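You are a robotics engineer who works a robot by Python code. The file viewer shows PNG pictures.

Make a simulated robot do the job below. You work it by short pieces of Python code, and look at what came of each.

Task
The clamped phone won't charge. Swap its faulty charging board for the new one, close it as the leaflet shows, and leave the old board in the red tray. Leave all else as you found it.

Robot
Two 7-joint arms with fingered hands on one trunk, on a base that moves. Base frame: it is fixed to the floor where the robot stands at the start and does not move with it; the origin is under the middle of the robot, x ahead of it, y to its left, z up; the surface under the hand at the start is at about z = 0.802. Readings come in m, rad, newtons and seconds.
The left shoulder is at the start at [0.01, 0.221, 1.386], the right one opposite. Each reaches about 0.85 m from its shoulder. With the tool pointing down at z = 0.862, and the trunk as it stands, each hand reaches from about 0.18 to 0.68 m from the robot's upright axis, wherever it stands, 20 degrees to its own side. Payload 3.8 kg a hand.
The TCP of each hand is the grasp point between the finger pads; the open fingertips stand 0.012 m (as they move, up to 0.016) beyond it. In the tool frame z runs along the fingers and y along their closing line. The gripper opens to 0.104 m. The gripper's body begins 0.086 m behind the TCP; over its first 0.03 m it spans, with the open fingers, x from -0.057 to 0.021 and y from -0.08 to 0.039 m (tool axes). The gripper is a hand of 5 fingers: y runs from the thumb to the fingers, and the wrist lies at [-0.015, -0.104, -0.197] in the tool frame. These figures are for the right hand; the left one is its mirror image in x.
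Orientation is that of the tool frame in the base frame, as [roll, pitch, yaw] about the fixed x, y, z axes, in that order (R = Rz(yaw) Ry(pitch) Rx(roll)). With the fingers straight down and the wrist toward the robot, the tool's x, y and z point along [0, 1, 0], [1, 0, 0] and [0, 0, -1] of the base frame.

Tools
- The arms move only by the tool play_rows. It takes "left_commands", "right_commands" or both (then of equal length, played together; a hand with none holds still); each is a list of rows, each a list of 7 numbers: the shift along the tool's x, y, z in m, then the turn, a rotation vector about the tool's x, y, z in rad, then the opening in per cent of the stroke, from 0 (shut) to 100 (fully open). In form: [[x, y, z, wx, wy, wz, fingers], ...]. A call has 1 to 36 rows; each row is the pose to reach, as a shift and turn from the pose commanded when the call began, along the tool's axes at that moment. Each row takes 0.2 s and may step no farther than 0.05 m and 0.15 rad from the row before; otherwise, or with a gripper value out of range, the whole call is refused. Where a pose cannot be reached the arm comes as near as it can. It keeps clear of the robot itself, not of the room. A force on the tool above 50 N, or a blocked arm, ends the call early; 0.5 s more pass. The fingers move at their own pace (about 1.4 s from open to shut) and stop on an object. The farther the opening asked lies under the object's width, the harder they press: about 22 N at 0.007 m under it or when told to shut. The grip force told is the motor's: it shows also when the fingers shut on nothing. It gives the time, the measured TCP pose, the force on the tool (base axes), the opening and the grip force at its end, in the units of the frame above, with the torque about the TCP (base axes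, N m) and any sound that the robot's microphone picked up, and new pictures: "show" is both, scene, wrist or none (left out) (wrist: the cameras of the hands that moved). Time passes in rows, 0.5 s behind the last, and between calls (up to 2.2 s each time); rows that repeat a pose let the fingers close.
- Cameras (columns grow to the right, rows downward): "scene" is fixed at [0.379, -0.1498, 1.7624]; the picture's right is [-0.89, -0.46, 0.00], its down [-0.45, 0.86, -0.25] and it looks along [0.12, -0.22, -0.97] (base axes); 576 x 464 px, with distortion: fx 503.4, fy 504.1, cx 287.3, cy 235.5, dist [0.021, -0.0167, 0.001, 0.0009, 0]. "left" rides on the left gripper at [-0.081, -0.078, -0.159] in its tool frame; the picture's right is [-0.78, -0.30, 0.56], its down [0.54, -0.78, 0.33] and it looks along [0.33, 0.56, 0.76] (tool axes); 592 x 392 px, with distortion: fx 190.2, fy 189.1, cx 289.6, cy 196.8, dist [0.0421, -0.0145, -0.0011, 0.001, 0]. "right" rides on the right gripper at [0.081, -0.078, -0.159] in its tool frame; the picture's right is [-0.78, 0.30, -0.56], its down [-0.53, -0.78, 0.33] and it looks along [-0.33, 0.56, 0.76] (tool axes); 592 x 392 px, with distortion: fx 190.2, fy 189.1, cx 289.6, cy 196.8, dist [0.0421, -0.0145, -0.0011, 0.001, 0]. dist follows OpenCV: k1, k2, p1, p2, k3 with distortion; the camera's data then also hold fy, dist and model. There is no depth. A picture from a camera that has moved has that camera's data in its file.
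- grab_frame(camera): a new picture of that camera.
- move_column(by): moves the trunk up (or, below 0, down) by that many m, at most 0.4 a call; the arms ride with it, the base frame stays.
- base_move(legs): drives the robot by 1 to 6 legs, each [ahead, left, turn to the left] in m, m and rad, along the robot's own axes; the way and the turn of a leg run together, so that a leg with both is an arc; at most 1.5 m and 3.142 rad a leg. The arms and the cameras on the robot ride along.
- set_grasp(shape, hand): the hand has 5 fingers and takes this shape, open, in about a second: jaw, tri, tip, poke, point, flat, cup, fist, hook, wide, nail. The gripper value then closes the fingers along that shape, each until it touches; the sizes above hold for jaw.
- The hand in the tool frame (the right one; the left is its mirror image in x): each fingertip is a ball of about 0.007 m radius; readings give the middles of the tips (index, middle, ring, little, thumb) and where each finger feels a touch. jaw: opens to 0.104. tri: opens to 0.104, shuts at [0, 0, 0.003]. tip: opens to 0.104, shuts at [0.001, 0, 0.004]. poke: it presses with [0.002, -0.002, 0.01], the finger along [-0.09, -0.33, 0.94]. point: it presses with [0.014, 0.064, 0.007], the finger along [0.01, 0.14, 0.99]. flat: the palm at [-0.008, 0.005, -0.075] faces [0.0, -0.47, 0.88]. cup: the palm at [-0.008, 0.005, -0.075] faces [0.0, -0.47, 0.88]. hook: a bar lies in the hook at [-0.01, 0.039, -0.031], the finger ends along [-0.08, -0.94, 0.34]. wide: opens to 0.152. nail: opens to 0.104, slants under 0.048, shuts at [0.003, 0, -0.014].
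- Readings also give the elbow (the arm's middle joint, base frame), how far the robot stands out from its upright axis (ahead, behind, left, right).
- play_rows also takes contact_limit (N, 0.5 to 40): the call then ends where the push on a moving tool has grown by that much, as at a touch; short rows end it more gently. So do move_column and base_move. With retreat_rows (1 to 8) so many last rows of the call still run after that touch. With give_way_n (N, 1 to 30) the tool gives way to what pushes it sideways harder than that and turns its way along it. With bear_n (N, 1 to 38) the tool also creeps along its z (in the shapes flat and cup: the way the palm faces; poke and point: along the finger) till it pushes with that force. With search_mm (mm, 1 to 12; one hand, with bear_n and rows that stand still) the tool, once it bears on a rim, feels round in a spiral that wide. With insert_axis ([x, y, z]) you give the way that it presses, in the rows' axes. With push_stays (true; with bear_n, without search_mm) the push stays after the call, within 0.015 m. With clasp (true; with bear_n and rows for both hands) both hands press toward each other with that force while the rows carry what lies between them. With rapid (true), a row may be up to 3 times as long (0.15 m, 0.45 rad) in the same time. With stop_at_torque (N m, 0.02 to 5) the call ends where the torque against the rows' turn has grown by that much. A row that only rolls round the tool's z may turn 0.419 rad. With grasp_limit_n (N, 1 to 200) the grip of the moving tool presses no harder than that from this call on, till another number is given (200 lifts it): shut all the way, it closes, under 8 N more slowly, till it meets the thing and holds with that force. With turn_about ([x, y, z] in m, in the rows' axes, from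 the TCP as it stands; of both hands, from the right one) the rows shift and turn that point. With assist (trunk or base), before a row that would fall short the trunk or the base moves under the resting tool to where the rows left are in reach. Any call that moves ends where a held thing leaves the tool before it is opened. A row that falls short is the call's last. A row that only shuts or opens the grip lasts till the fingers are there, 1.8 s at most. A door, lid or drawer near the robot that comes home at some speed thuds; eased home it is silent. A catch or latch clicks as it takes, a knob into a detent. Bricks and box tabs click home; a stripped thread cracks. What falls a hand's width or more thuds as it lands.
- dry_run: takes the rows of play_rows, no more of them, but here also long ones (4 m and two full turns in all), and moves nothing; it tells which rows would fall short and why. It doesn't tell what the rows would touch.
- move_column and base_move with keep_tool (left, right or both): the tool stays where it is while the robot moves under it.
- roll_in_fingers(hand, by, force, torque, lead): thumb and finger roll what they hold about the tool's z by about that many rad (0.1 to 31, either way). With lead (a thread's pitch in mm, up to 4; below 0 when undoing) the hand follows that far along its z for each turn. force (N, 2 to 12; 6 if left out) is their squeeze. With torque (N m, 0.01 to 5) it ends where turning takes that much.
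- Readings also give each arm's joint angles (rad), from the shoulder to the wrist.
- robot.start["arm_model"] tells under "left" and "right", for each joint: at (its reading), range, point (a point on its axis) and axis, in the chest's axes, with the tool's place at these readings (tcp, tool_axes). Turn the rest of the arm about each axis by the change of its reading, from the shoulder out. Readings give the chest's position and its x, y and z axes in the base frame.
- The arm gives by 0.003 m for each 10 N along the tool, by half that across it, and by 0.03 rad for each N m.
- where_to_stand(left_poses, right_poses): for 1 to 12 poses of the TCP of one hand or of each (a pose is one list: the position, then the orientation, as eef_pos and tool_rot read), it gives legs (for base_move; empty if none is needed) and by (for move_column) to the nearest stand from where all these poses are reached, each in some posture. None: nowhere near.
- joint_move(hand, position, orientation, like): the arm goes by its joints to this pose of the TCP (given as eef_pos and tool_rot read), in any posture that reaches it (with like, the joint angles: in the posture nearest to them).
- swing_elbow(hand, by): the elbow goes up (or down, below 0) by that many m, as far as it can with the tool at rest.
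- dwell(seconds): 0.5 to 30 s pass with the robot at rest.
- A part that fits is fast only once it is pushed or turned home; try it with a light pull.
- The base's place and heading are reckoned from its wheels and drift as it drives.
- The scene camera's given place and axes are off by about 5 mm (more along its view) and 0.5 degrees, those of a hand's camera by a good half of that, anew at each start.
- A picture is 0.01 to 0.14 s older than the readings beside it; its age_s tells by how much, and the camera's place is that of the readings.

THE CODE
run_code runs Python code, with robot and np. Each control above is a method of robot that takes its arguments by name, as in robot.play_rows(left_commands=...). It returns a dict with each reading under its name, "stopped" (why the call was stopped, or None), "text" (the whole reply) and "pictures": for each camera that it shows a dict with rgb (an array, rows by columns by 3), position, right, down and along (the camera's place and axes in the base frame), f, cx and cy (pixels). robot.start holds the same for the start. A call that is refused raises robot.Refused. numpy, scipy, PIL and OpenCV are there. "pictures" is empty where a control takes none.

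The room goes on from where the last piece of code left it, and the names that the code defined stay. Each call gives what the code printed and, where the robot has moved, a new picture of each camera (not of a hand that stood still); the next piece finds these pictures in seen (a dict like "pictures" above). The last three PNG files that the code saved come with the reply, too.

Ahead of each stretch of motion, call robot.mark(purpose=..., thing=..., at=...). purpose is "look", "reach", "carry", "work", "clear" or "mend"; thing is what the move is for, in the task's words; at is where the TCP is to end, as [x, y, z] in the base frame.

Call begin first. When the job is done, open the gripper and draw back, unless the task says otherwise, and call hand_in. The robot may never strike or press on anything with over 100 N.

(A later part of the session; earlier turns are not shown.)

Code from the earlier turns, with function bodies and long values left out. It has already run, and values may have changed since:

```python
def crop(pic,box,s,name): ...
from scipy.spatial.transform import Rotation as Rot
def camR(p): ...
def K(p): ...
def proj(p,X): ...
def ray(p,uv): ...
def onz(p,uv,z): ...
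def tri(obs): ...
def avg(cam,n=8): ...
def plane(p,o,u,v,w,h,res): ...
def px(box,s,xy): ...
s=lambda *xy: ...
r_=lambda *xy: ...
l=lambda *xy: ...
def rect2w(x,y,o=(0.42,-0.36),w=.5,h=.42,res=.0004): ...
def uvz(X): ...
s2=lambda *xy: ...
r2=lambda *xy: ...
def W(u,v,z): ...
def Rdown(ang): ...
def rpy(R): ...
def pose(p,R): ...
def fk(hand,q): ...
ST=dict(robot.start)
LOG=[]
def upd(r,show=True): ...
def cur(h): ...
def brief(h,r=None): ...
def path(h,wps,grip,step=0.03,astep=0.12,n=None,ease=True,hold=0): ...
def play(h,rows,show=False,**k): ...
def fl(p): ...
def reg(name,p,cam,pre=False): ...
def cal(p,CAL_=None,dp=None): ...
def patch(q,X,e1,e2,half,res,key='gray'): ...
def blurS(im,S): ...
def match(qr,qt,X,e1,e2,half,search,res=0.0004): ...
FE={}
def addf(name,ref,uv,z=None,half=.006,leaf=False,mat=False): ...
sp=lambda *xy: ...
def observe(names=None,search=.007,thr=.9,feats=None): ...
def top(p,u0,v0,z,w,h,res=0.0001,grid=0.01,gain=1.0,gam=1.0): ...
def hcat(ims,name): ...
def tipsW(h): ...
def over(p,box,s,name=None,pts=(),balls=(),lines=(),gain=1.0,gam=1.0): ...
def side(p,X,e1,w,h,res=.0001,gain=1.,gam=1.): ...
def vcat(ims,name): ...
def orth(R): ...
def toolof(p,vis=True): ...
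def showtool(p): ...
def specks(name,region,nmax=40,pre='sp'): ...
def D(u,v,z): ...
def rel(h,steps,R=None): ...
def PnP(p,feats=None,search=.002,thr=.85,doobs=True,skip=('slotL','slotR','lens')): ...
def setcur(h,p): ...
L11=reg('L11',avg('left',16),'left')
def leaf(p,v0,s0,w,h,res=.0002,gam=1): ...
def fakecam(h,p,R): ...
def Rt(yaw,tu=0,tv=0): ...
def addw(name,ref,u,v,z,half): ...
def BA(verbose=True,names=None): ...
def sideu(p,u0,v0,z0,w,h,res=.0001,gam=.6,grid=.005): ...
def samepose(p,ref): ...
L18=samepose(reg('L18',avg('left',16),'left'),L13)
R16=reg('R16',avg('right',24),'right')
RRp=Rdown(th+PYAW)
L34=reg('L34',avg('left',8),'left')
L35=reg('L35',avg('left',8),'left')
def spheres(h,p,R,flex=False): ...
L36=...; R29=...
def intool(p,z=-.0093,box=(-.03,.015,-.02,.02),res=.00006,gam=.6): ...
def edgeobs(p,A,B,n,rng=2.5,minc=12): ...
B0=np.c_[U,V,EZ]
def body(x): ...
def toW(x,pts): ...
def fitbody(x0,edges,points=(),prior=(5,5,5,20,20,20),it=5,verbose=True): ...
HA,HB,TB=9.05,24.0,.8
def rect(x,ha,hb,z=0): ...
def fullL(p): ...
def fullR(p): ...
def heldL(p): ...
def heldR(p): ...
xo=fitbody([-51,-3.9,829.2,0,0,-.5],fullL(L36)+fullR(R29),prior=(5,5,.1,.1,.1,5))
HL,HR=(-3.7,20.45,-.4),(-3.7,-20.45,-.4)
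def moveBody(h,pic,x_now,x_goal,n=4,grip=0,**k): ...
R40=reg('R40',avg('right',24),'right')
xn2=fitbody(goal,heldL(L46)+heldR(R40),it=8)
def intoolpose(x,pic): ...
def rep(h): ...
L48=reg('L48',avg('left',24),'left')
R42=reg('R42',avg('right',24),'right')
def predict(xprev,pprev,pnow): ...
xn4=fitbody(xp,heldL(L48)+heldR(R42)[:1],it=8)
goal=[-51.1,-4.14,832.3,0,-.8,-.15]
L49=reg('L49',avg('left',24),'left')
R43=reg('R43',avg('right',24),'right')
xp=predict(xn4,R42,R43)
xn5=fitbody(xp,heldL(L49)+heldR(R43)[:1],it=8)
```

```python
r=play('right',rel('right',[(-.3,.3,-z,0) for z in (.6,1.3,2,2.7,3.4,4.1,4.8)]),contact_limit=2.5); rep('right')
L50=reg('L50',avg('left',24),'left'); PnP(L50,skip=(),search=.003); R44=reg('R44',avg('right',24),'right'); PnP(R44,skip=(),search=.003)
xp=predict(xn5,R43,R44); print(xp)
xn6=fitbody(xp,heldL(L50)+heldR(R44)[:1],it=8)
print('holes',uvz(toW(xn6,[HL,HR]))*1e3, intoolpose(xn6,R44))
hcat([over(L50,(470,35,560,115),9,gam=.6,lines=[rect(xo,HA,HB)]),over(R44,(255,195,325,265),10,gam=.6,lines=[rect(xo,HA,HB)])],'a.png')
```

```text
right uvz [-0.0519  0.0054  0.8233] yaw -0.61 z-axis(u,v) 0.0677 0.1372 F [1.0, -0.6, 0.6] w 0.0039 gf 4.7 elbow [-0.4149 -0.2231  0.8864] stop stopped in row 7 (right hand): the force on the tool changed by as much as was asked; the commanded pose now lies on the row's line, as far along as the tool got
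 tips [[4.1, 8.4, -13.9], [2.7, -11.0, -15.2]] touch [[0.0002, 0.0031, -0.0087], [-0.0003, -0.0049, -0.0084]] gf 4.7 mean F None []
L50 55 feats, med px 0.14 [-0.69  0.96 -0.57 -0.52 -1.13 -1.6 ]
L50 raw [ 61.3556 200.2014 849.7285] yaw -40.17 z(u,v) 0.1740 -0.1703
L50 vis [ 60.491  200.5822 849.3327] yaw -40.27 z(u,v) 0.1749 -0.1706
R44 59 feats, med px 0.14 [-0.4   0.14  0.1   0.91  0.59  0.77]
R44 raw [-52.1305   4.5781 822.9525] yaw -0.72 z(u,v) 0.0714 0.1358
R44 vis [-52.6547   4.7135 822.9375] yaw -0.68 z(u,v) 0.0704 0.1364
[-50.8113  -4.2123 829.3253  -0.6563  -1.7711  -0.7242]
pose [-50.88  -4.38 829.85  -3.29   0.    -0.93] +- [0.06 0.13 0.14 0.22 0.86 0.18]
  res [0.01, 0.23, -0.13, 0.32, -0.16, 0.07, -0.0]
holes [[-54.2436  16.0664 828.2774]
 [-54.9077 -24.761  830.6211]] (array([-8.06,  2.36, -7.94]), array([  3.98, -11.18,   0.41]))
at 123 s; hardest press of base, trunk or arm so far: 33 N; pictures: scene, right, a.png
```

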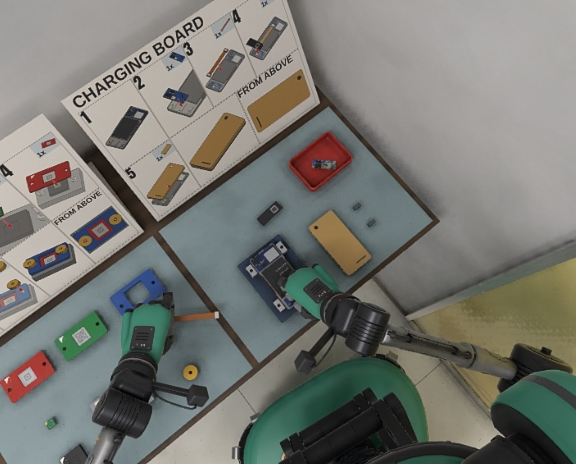

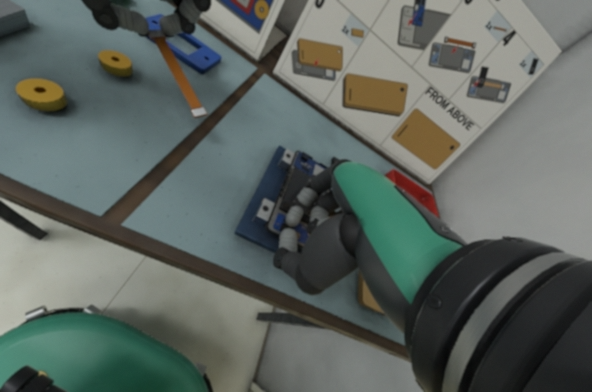

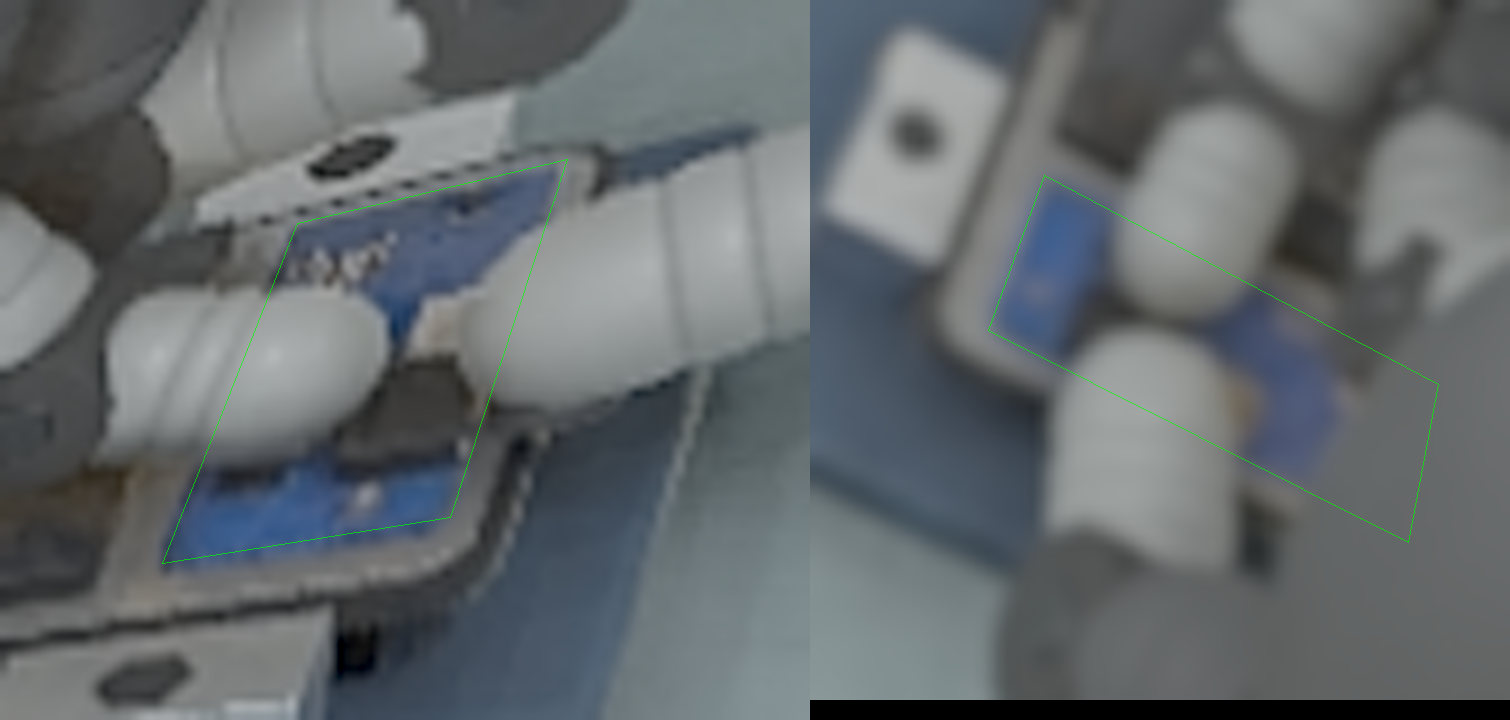

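```python
robot.mark(purpose='clear',thing='new charging board, seated on its pins',at=fl(W(-.053,.0045,.838)))
r=play('right',rel('right',[(0,0,0,9),(0,0,0,9),(0,0,3,9),(0,0,9,9),(0,0,15,9)]),grasp_limit_n=200); rep('right'); rep('left')
L51=reg('L51',avg('left',24),'left'); PnP(L51,skip=(),search=.003); R45=reg('R45',avg('right',16),'right'); PnP(R45,skip=(),search=.003)
hcat([over(L51,(480,45,550,110),11,gam=.6,lines=[rect(xo,HA,HB)]),over(L36,(480,45,550,110),11,gam=.6,lines=[rect(xo,HA,HB)])],'a.png')
over(R45,(255,195,325,265),10,'b.png',gam=.6,lines=[rect(xo,HA,HB)])
```

```text
right uvz [-0.053   0.0063  0.8378] yaw -0.61 z-axis(u,v) 0.0677 0.1372 F [0.2, -0.3, 0.4] w 0.0104 gf 0.1 elbow [-0.4061 -0.219   0.884 ] stop None
 tips [[3.1, 11.9, -13.6], [2.8, -12.5, -14.2]] touch [] gf 0.1 mean F None []
 tips [[-3.9, 10.1, -13.1], [-3.3, -14.0, -15.0]] touch [[-0.0022, 0.0056, -0.0063], [0.0009, -0.0078, -0.0082]] gf 3.3 mean F None []
L51 57 feats, med px 0.14 [-0.54  0.98 -0.57 -0.62 -0.81 -1.84]
L51 raw [ 61.4452 200.2559 849.7247] yaw -40.17 z(u,v) 0.1740 -0.1702
L51 vis [ 60.6708 200.645  849.3006] yaw -40.28 z(u,v) 0.1746 -0.1708
R45 52 feats, med px 0.11 [-0.05 -0.75  0.95  2.46 -0.5   0.45]
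R45 raw [-53.4718   5.4672 836.4257] yaw -0.69 z(u,v) 0.0708 0.1338
R45 vis [-53.281    5.1985 837.1883] yaw -0.68 z(u,v) 0.0703 0.1362
at 124 s; hardest press of base, trunk or arm so far: 33 N; pictures: scene, right, a.png, b.png
```

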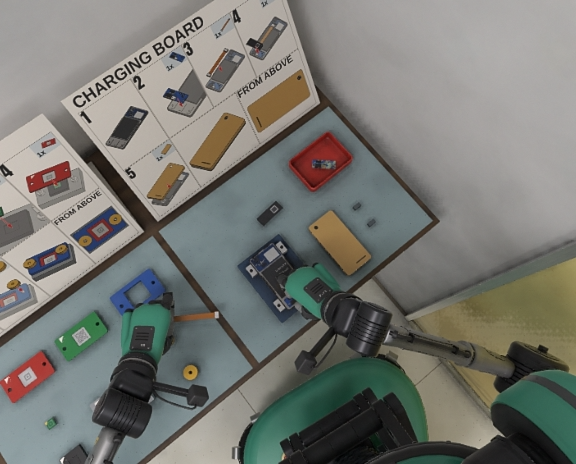

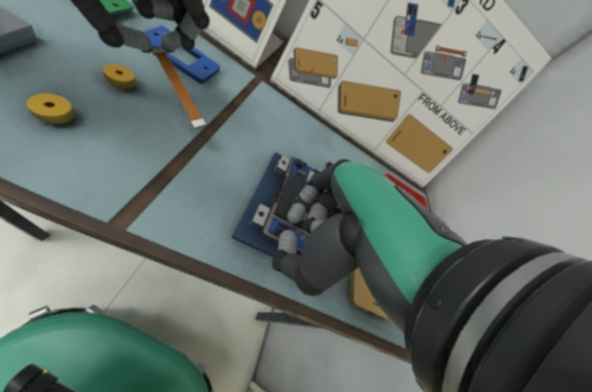

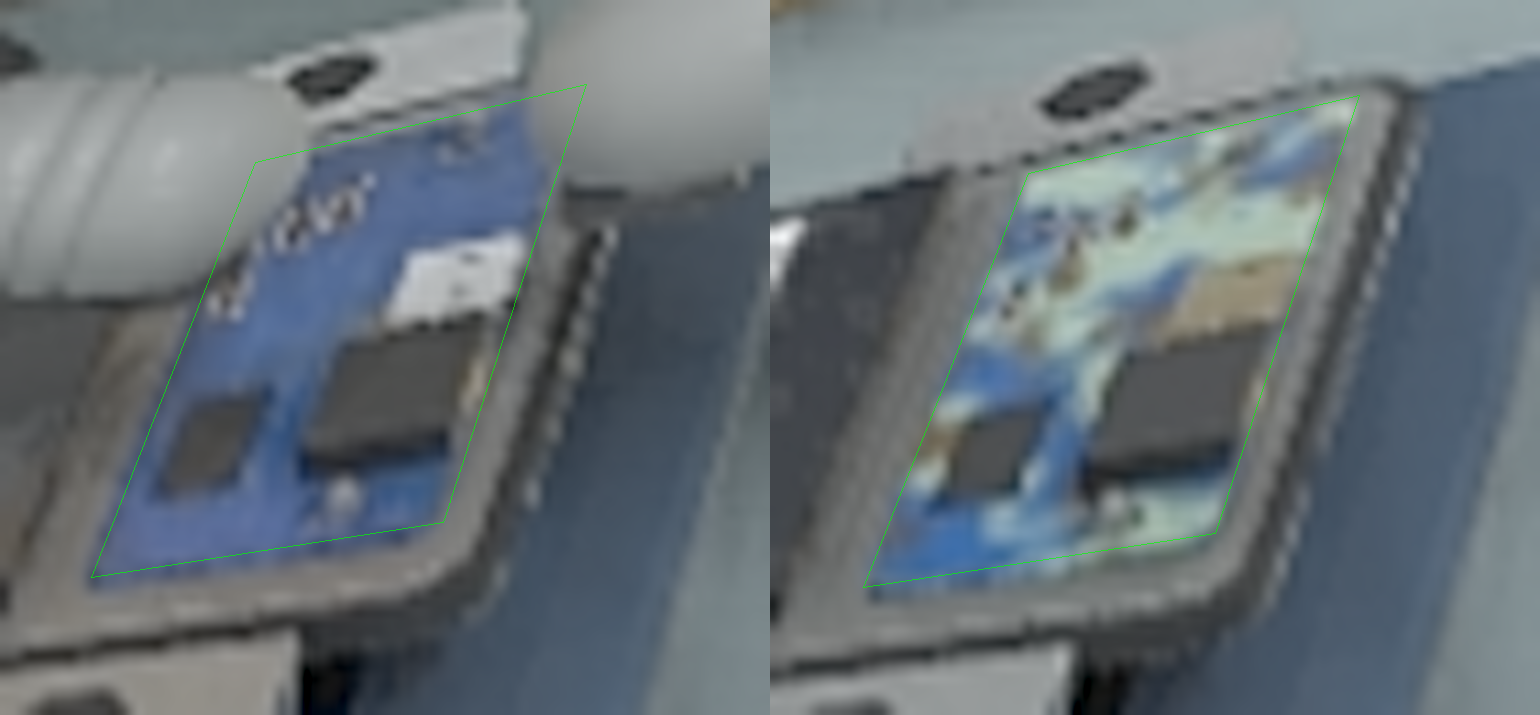

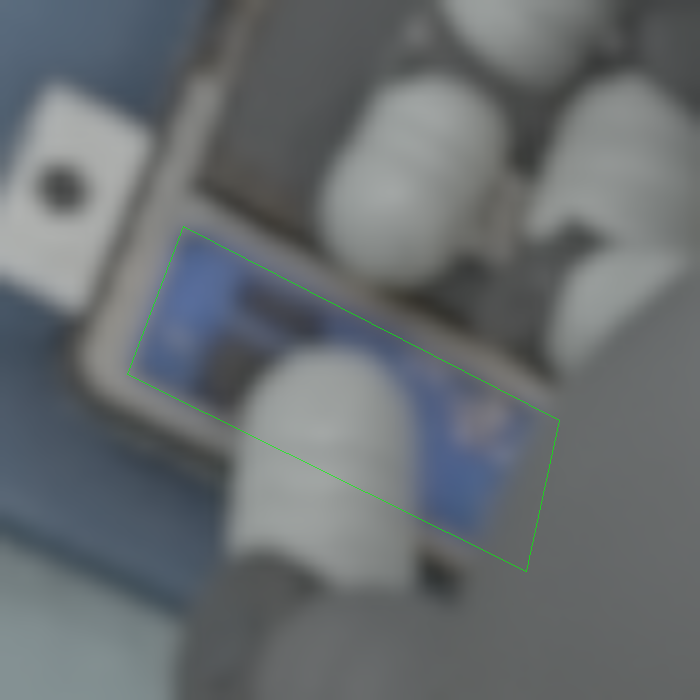

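```python
setcur('right',R45)
tgt=W(.028,-.135,.862)
rows=path('right',[(W(-.04,-.02,.86),Rt(0,3,4)),(tgt,RRp)],(9,29),step=.022)
d=robot.dry_run(right_commands=rows); print(len(rows),d['text'][:60])
robot.mark(purpose='clear',thing='new charging board, seated; room for the flex cable',at=fl(tgt))
r=play('right',rows); rep('right'); rep('left')
L52=reg('L52',avg('left',24),'left'); PnP(L52,skip=(),search=.003); R46=reg('R46',avg('right',24),'right'); PnP(R46,skip=(),search=.003)
xs=fitbody(xo,fullL(L52)+fullR(R46)); print(xo)
vcat([top(p,-.05,-.004,.8292,.075,.028,.00007,grid=.005,gam=.6) for p in (L52,R46,R29)],'a.png')
```

```text
10 every row is in reach
right fingertips at the last pose, as 
right uvz [ 0.0284 -0.135   0.8614] yaw -0.14 z-axis(u,v) -0.0026 0.0070 F [0.5, -0.5, 0.4] w 0.0301 gf 0.1 elbow [-0.3507 -0.2613  0.9168] stop None
 tips [[1.5, 21.6, -12.7], [1.9, -23.6, -14.8]] touch [] gf 0.1 mean F None []
 tips [[-3.9, 10.1, -13.1], [-3.3, -14.0, -15.0]] touch [[-0.0015, 0.0044, -0.0074], [0.0001, -0.0082, -0.008]] gf 2.7 mean F None []
L52 60 feats, med px 0.14 [-0.64  0.92 -0.57 -0.61 -0.92 -1.64]
L52 raw [ 61.3631 200.2394 849.732 ] yaw -40.17 z(u,v) 0.1740 -0.1701
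L52 vis [ 60.534  200.5752 849.3218] yaw -40.27 z(u,v) 0.1748 -0.1706
R46 41 feats, med px 0.14 [-0.72 -1.19  0.61  0.5  -0.94 -0.32]
R46 raw [  28.9809 -135.018   861.2469] yaw -0.17 z(u,v) -0.0007 0.0063
R46 vis [  28.8723 -136.2851  861.8404] yaw -0.19 z(u,v) -0.0000 0.0071
pose [-50.57  -4.37 829.66  -2.04  -5.28   0.14] +- [0.03 0.05 0.1  0.25 0.89 0.13]
  res [0.07, -0.32, 0.23, 0.12, 0.12, 0.02, 0.17, -0.14, -0.36]
[-51.1014  -4.1368 829.3929   0.041    0.0249  -0.0875]
at 127 s; hardest press of base, trunk or arm so far: 33 N; pictures: scene, right, a.png
```

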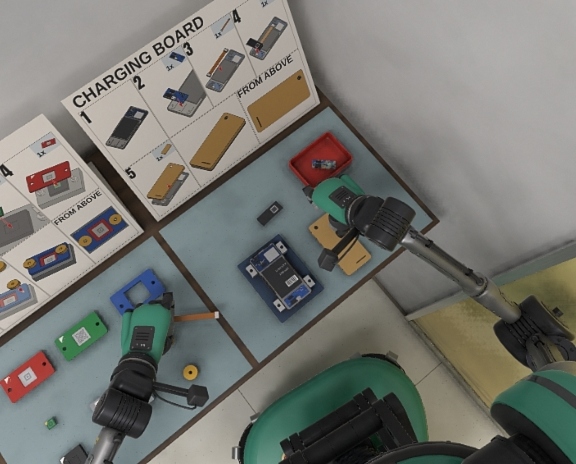

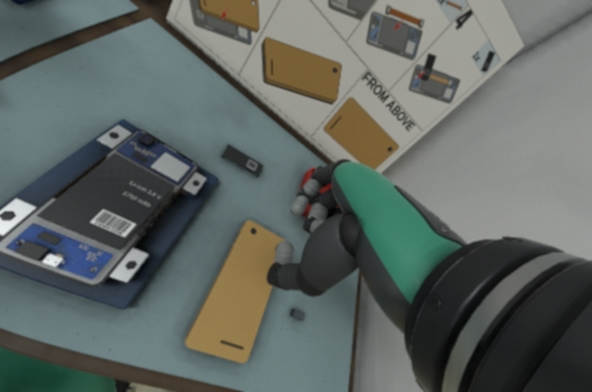

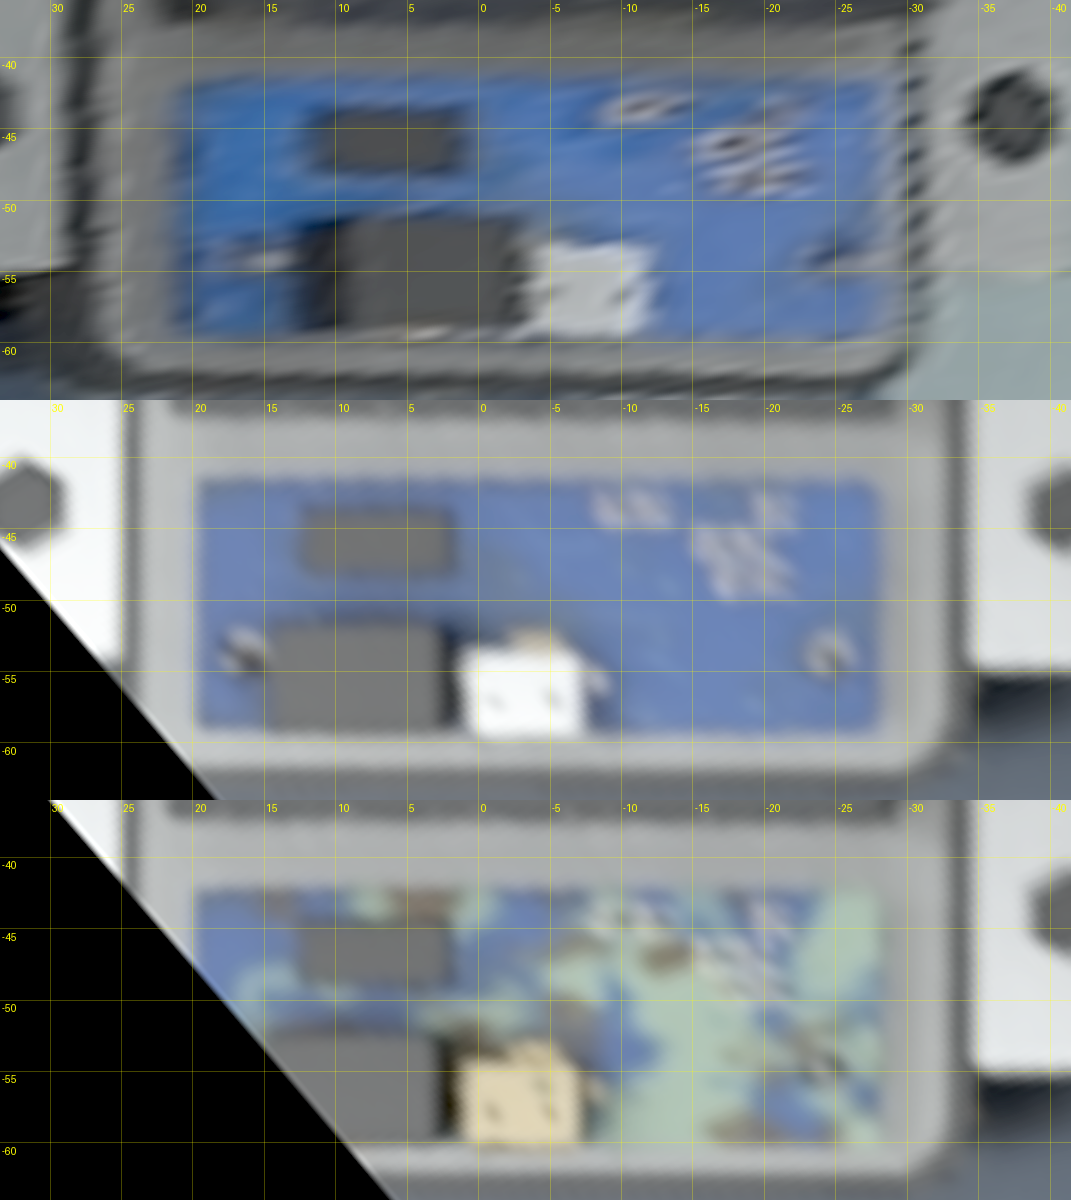

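```python
over(L52,(0,0,592,392),2,'a.png',gam=.7)
over(R46,(0,0,592,392),2,'b.png',gam=.7)
```

```text
at 127 s; hardest press of base, trunk or arm so far: 33 N; pictures: a.png, b.png
```

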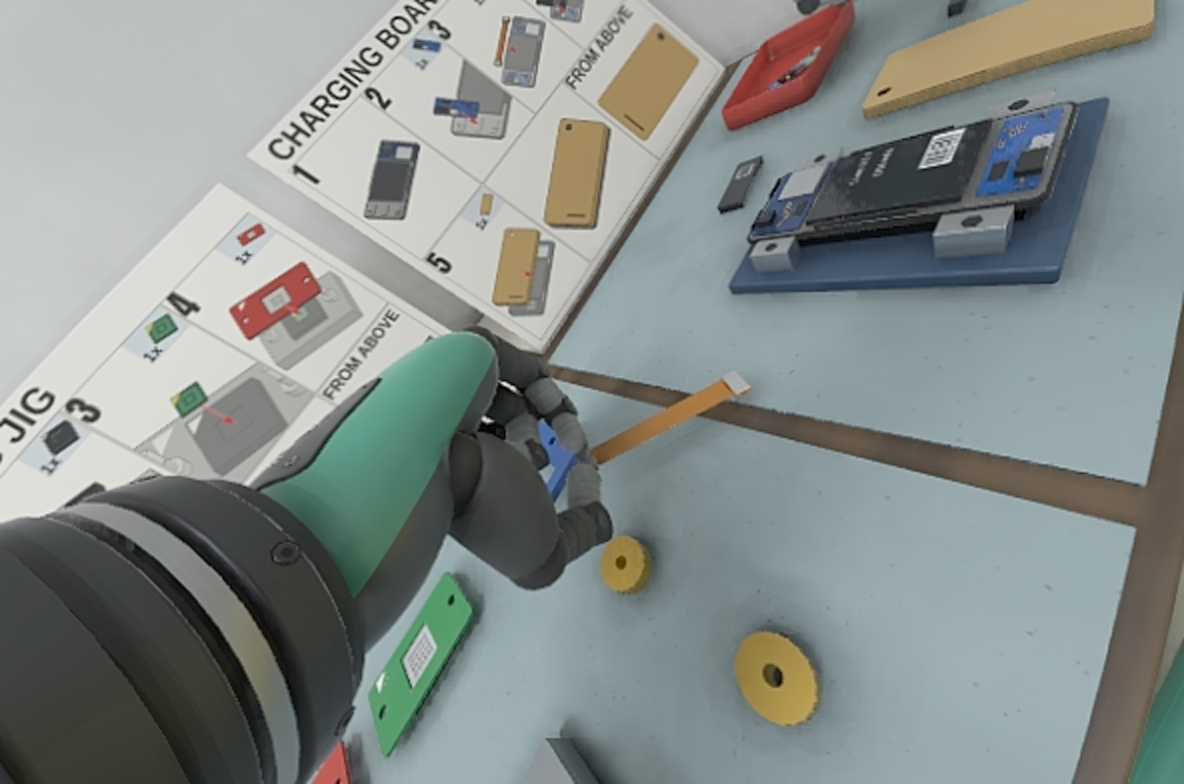

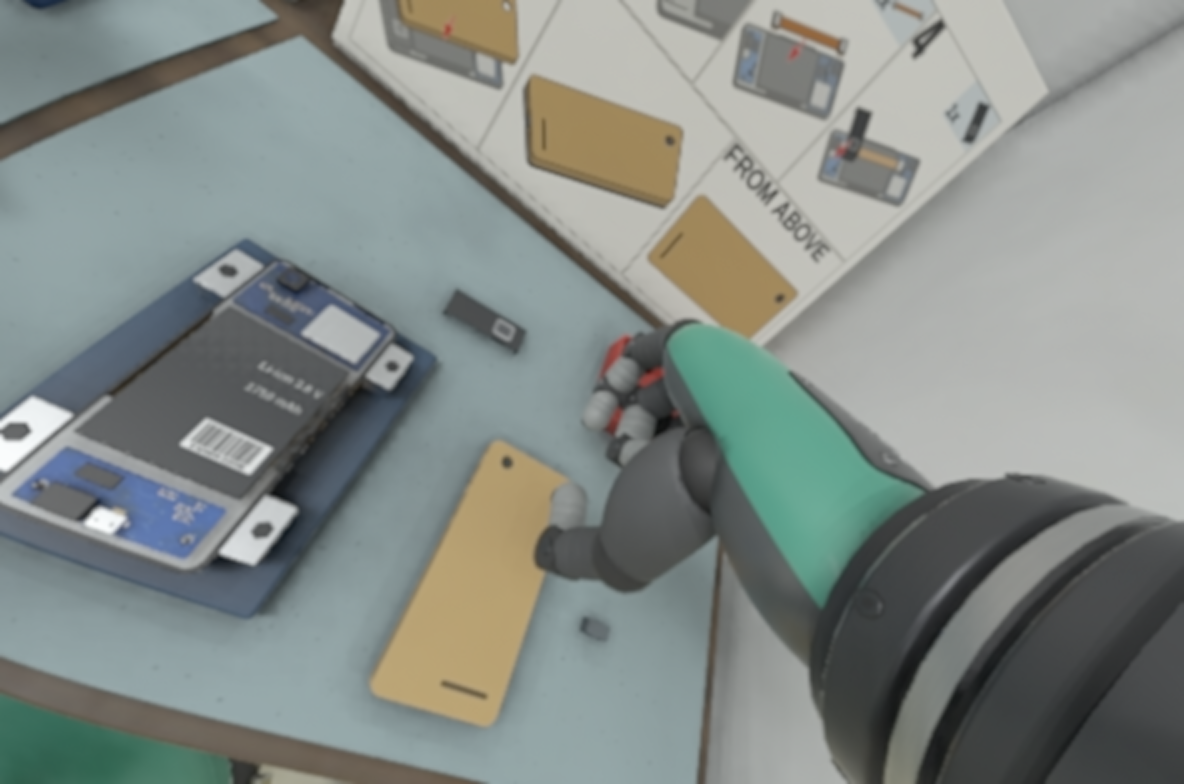

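```python
ims=[intool(p,z=-.0087,box=(-.095,.012,-.025,.025),res=.00014) for p in (L34,L35,L36,L52)]
hcat(ims,'a.png')
ims=[top(p,-.006,.004,.8333,.05,.11,res=.00014,gam=.7) for p in (L11,L18,R16,R46)]
hcat(ims,'b.png')
brief('left'); brief('right'); rep('left')
```

```text
left uvz [0.0601 0.2011 0.8497] yaw -40.27 z-axis(u,v) 0.1742 -0.1719 F [0.0, -0.2, -0.6] w 0.0066 gf 2.7 elbow [-0.225   0.5766  1.084 ] stop None
right uvz [ 0.0284 -0.135   0.8614] yaw -0.14 z-axis(u,v) -0.0026 0.0070 F [0.5, -0.5, 0.4] w 0.0301 gf 0.1 elbow [-0.3507 -0.2613  0.9168] stop None
 tips [[-3.9, 10.1, -13.1], [-3.3, -14.0, -15.0]] touch [[-0.0015, 0.0044, -0.0074], [0.0001, -0.0082, -0.008]] gf 2.7 mean F None []
at 127 s; hardest press of base, trunk or arm so far: 33 N; pictures: a.png, b.png
```

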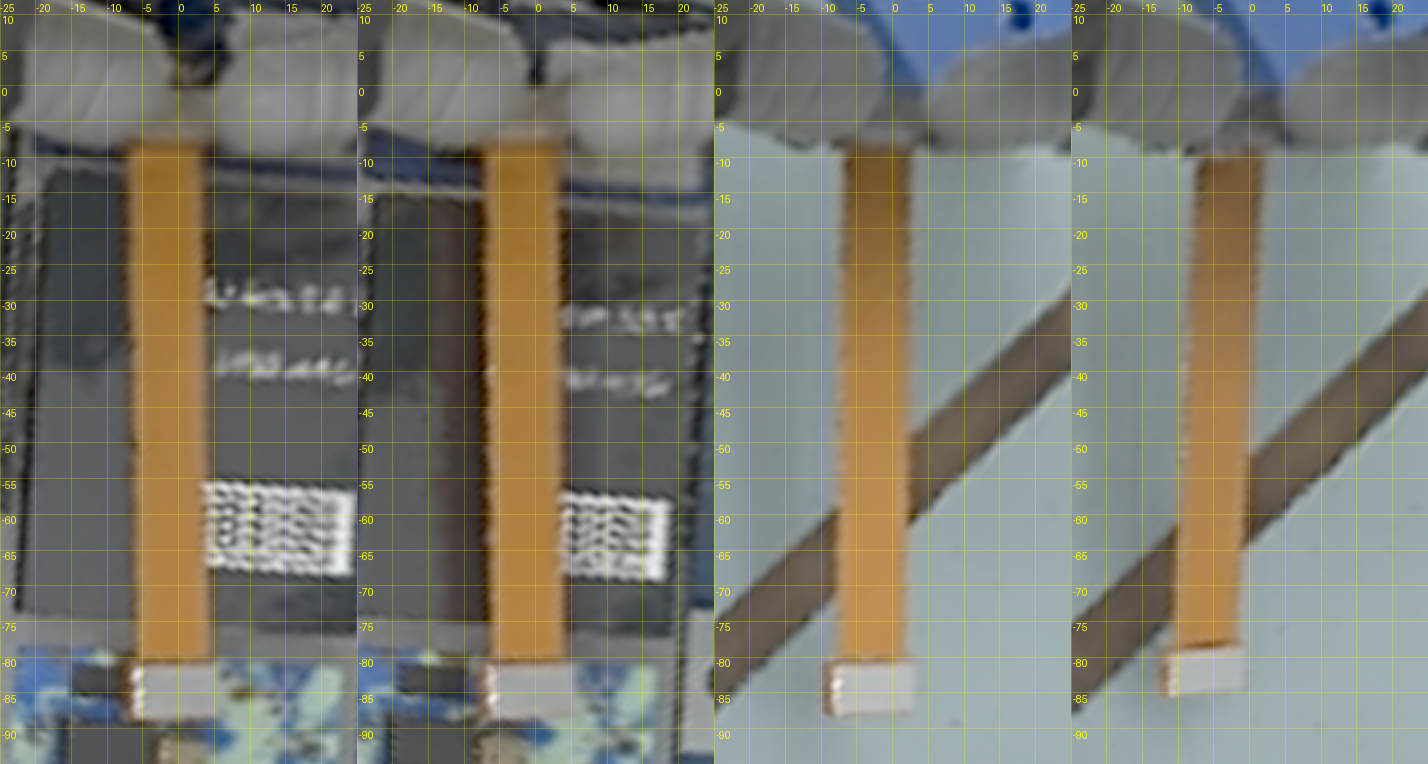

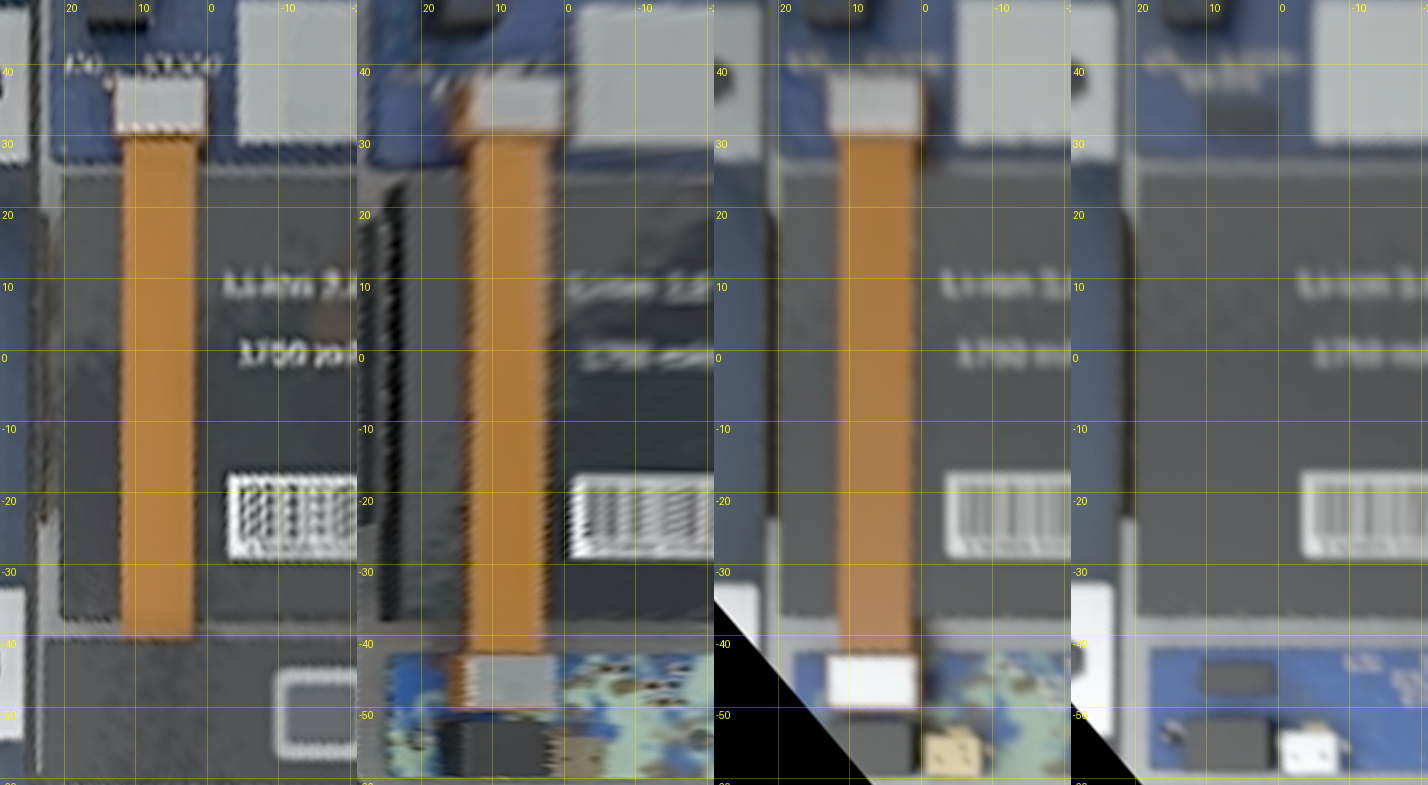

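```python
Lf=80.6
def flexedges(p,far=True,near=False):
    E=[(p,(-12,5.2,-.7),(-72,5.2,-.7),20),(p,(-12,-5.2,-.7),(-72,-5.2,-.7),20)]
    if far: E+=[(p,(-Lf+3.85,-4,0),(-Lf+3.85,4,0),5),(p,(-Lf-3.85,-4,0),(-Lf-3.85,4,0),5),(p,(-Lf-2.5,-6.25,0),(-Lf+2.5,-6.25,0),4)]
    return E
def flexlines(x):
    return [toW(x,[[-4,5.2,-.7],[-Lf+4,5.2,-.7]]),toW(x,[[-4,-5.2,-.7],[-Lf+4,-5.2,-.7]]),rect(x,3.85,6.25),toW(x,[[-Lf+3.85,6.25,0],[-Lf+3.85,-6.25,0],[-Lf-3.85,-6.25,0],[-Lf-3.85,6.25,0],[-Lf+3.85,6.25,0]])]
def fromtool(pic,o,droop,yaw,roll=0):
    p,R=toolof(pic)
    Rb=R@Rot.from_euler('xyz',[roll,0,0],degrees=True).as_matrix()
    Rb=R@np.diag([1,-1,-1.])@Rot.from_euler('xyz',[roll,-droop,yaw],degrees=True).as_matrix()
    return np.r_[uvz(p+R@np.array(o)*1e-3)[0]*1e3,Rot.from_matrix(B0.T@Rb).as_euler('xyz',degrees=True)]
def totool(x,pic):
    p,R=toolof(pic); o,Rb=body(np.array(x)); e=Rot.from_matrix(np.diag([1,-1,-1.])@R.T@Rb).as_euler('xyz',degrees=True)
    return np.round(R.T@(o-p)*1e3,2),'roll %.1f droop %.1f yaw %.1f'%(e[0],-e[1],e[2])
x0=fromtool(L52,(-4,-2,-8.7),15,4); print(x0)
x52=fitbody(x0,flexedges(L52),prior=(1,1,1,10,10,10)); print(totool(x52,L52))
a=over(L52,(270,170,390,260),8,lines=flexlines(x0),gam=.7); b=over(L52,(270,170,390,260),8,lines=flexlines(x52),gam=.7); hcat([a,b],'a.png')
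print(np.round(np.array(ST['left_fingertips'])*1e3,1))
print(uvz(toW(x52,[[0,0,0],[-Lf,0,0]])))
```

```text
[ 54.9351 200.2723 857.3375 -14.3551 -12.6219  57.054 ]
pose [ 53.3  197.49 856.5  -14.47 -17.53  61.93] +- [1.08 0.91 1.34 1.62 1.25 1.2 ]
  res [-0.01, -0.01, 0.24, -0.17, -0.02]
(array([-7.16, -1.67, -7.7 ]), 'roll 0.1 droop 20.9 yaw 7.5')
[[ -3.9  10.1 -13.1]
 [  9.6  -3.7 -52.9]
 [ 24.7  -6.  -60.9]
 [ 35.9  -7.3 -67.2]
 [ -3.3 -14.  -15. ]]
[[0.0533 0.1975 0.8565]
 [0.0171 0.1297 0.8322]]
at 127 s; hardest press of base, trunk or arm so far: 33 N; pictures: a.png
```

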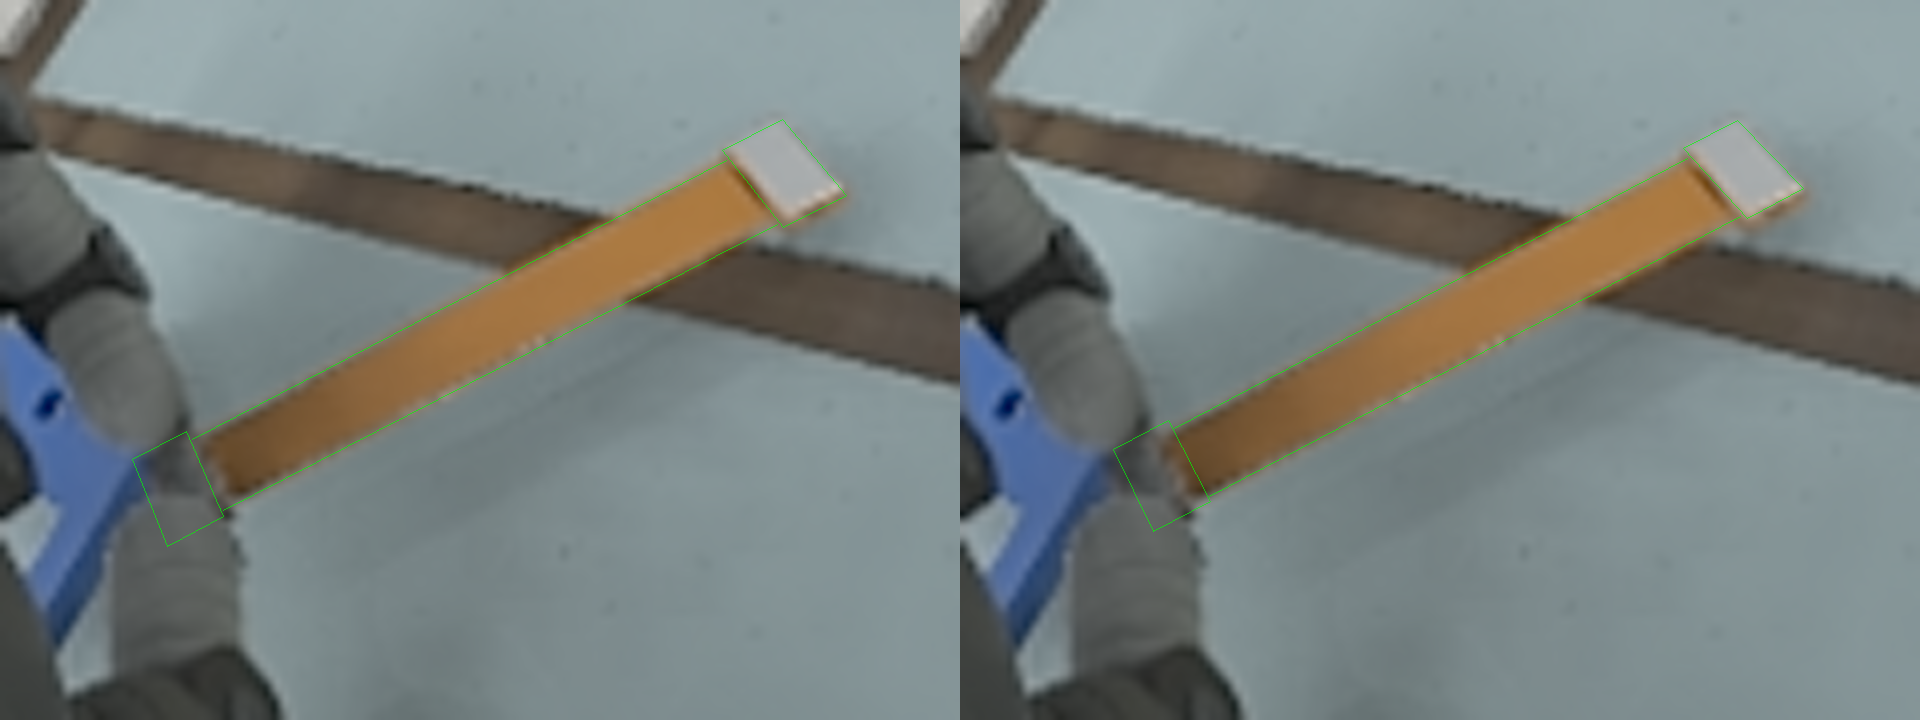

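```python
E=flexedges(L52)+[(L52,(-4.15,-3.5,-.5),(-4.15,3.5,-.5),5)]
x52=fitbody(fromtool(L52,(-4.5,-2,-8.7),15,4),E,prior=(.4,.4,.4,10,10,10)); print(totool(x52,L52))
tg=W(.0375,.005,.852); Rg=Rt(-94.5,-11,-3)
rows=path('left',[(W(.054,.145,.872),Rt(-56,3,-8)),(W(.041,.035,.866),Rt(-88,-9,-4)),(tg,Rg)],0,step=.022,astep=.1)
print(len(rows)); print(robot.dry_run(left_commands=rows)['text'])
# clearance of the free end on the way
p0,R0=cur('left'); pf=toW(x52,[[-Lf,0,-2.5]])[0]; pt,Rv=toolof(L52); ft=Rv.T@(pf-pt)
for r in rows: print(np.round(uvz(p0+R0@np.array(r[:3])+R0@Rot.from_rotvec(r[3:6]).as_matrix()@ft)[0]*1e3,1))
```

```text
pose [ 54.02 199.15 857.26 -11.93 -15.02  59.58] +- [0.4  0.16 0.38 0.95 0.49 0.47]
  res [-0.0, 0.0, 0.54, -0.26, 0.06, -0.16]
(array([-5.45, -1.99, -8.59]), 'roll 2.5 droop 17.9 yaw 5.9')
13
every row is in reach
left fingertips at the last pose, as now bent (base frame): [[0.5, -0.307, 0.866], [0.525, -0.302, 0.902], [0.541, -0.308, 0.906], [0.553, -0.312, 0.91], [0.512, -0.286, 0.866]]
[ 12.1 128.1 837.8]
[  6.1 118.3 845. ]
[ -1.4 105.7 853.1]
[ -8.5  93.7 857.1]
[-15.2  82.3 858.2]
[-21.5  71.4 859.1]
[-27.1  61.  859.9]
[-32.1  50.8 860.5]
[-36.4  40.7 860.8]
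[-40.1  30.5 860.9]
[-43.1  19.  858.8]
[-44.9   9.6 852.4]
[-45.7   5.2 849.2]
at 127 s; hardest press of base, trunk or arm so far: 33 N; pictures: scene
```

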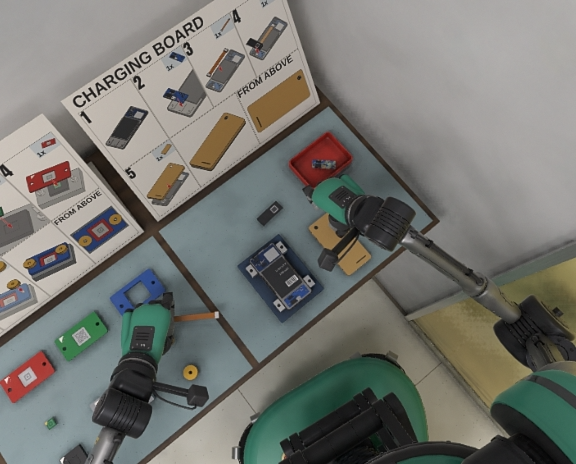

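```python
tg=W(.039,.005,.852); Rg=Rt(-95.5,-12,-3)
rows=path('left',[(W(.054,.145,.872),Rt(-56,3,-8)),(W(.042,.035,.866),Rt(-88,-9,-4)),(tg,Rg)],0,step=.022,astep=.1)
robot.mark(purpose='carry',thing='flex cable',at=fl(tg))
r=play('left',rows); rep('left')
L53=reg('L53',avg('left'),'left'); PnP(L53,search=.003)
R47=reg('R47',avg('right'),'right'); PnP(R47,search=.003)
xp=predict(x52,L52,L53); print(np.round(xp,2))
over(L53,(0,0,592,392),2,'a.png',gam=.7,lines=flexlines(xp))
over(R47,(0,80,240,320),4,'b.png',gam=.7,lines=flexlines(xp))
```

```text
left uvz [0.041  0.0042 0.8513] yaw -94.89 z-axis(u,v) -0.2076 -0.0550 F [-0.9, -0.7, 0.5] w 0.0058 gf 5.2 elbow [-0.0928  0.3824  1.0396] stop None
 tips [[-3.3, 9.6, -13.4], [-2.9, -12.5, -15.5]] touch [[-0.0001, 0.0042, -0.007], [-0.0003, -0.0094, -0.0069]] gf 5.2 mean F None []
L53 53 feats, med px 0.14 [-0.23 -0.4  -0.03  1.6   1.12  0.01]
L53 raw [ 39.9101   4.3296 851.6484] yaw -94.88 z(u,v) -0.2035 -0.0553
L53 vis [ 39.5752   4.0443 851.4514] yaw -94.88 z(u,v) -0.2051 -0.0543
R47 30 feats, med px 0.08 [-0.48 -1.11  0.59  0.16 -0.12  0.19]
R47 raw [  28.9736 -134.9244  861.1768] yaw -0.20 z(u,v) -0.0012 0.0054
R47 vis [  28.9985 -136.084   861.7561] yaw -0.19 z(u,v) -0.0011 0.0056
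[ 36.19   7.02 860.79  -0.51  -6.05   1.19]
at 130 s; hardest press of base, trunk or arm so far: 33 N; pictures: scene, left, a.png, b.png
```

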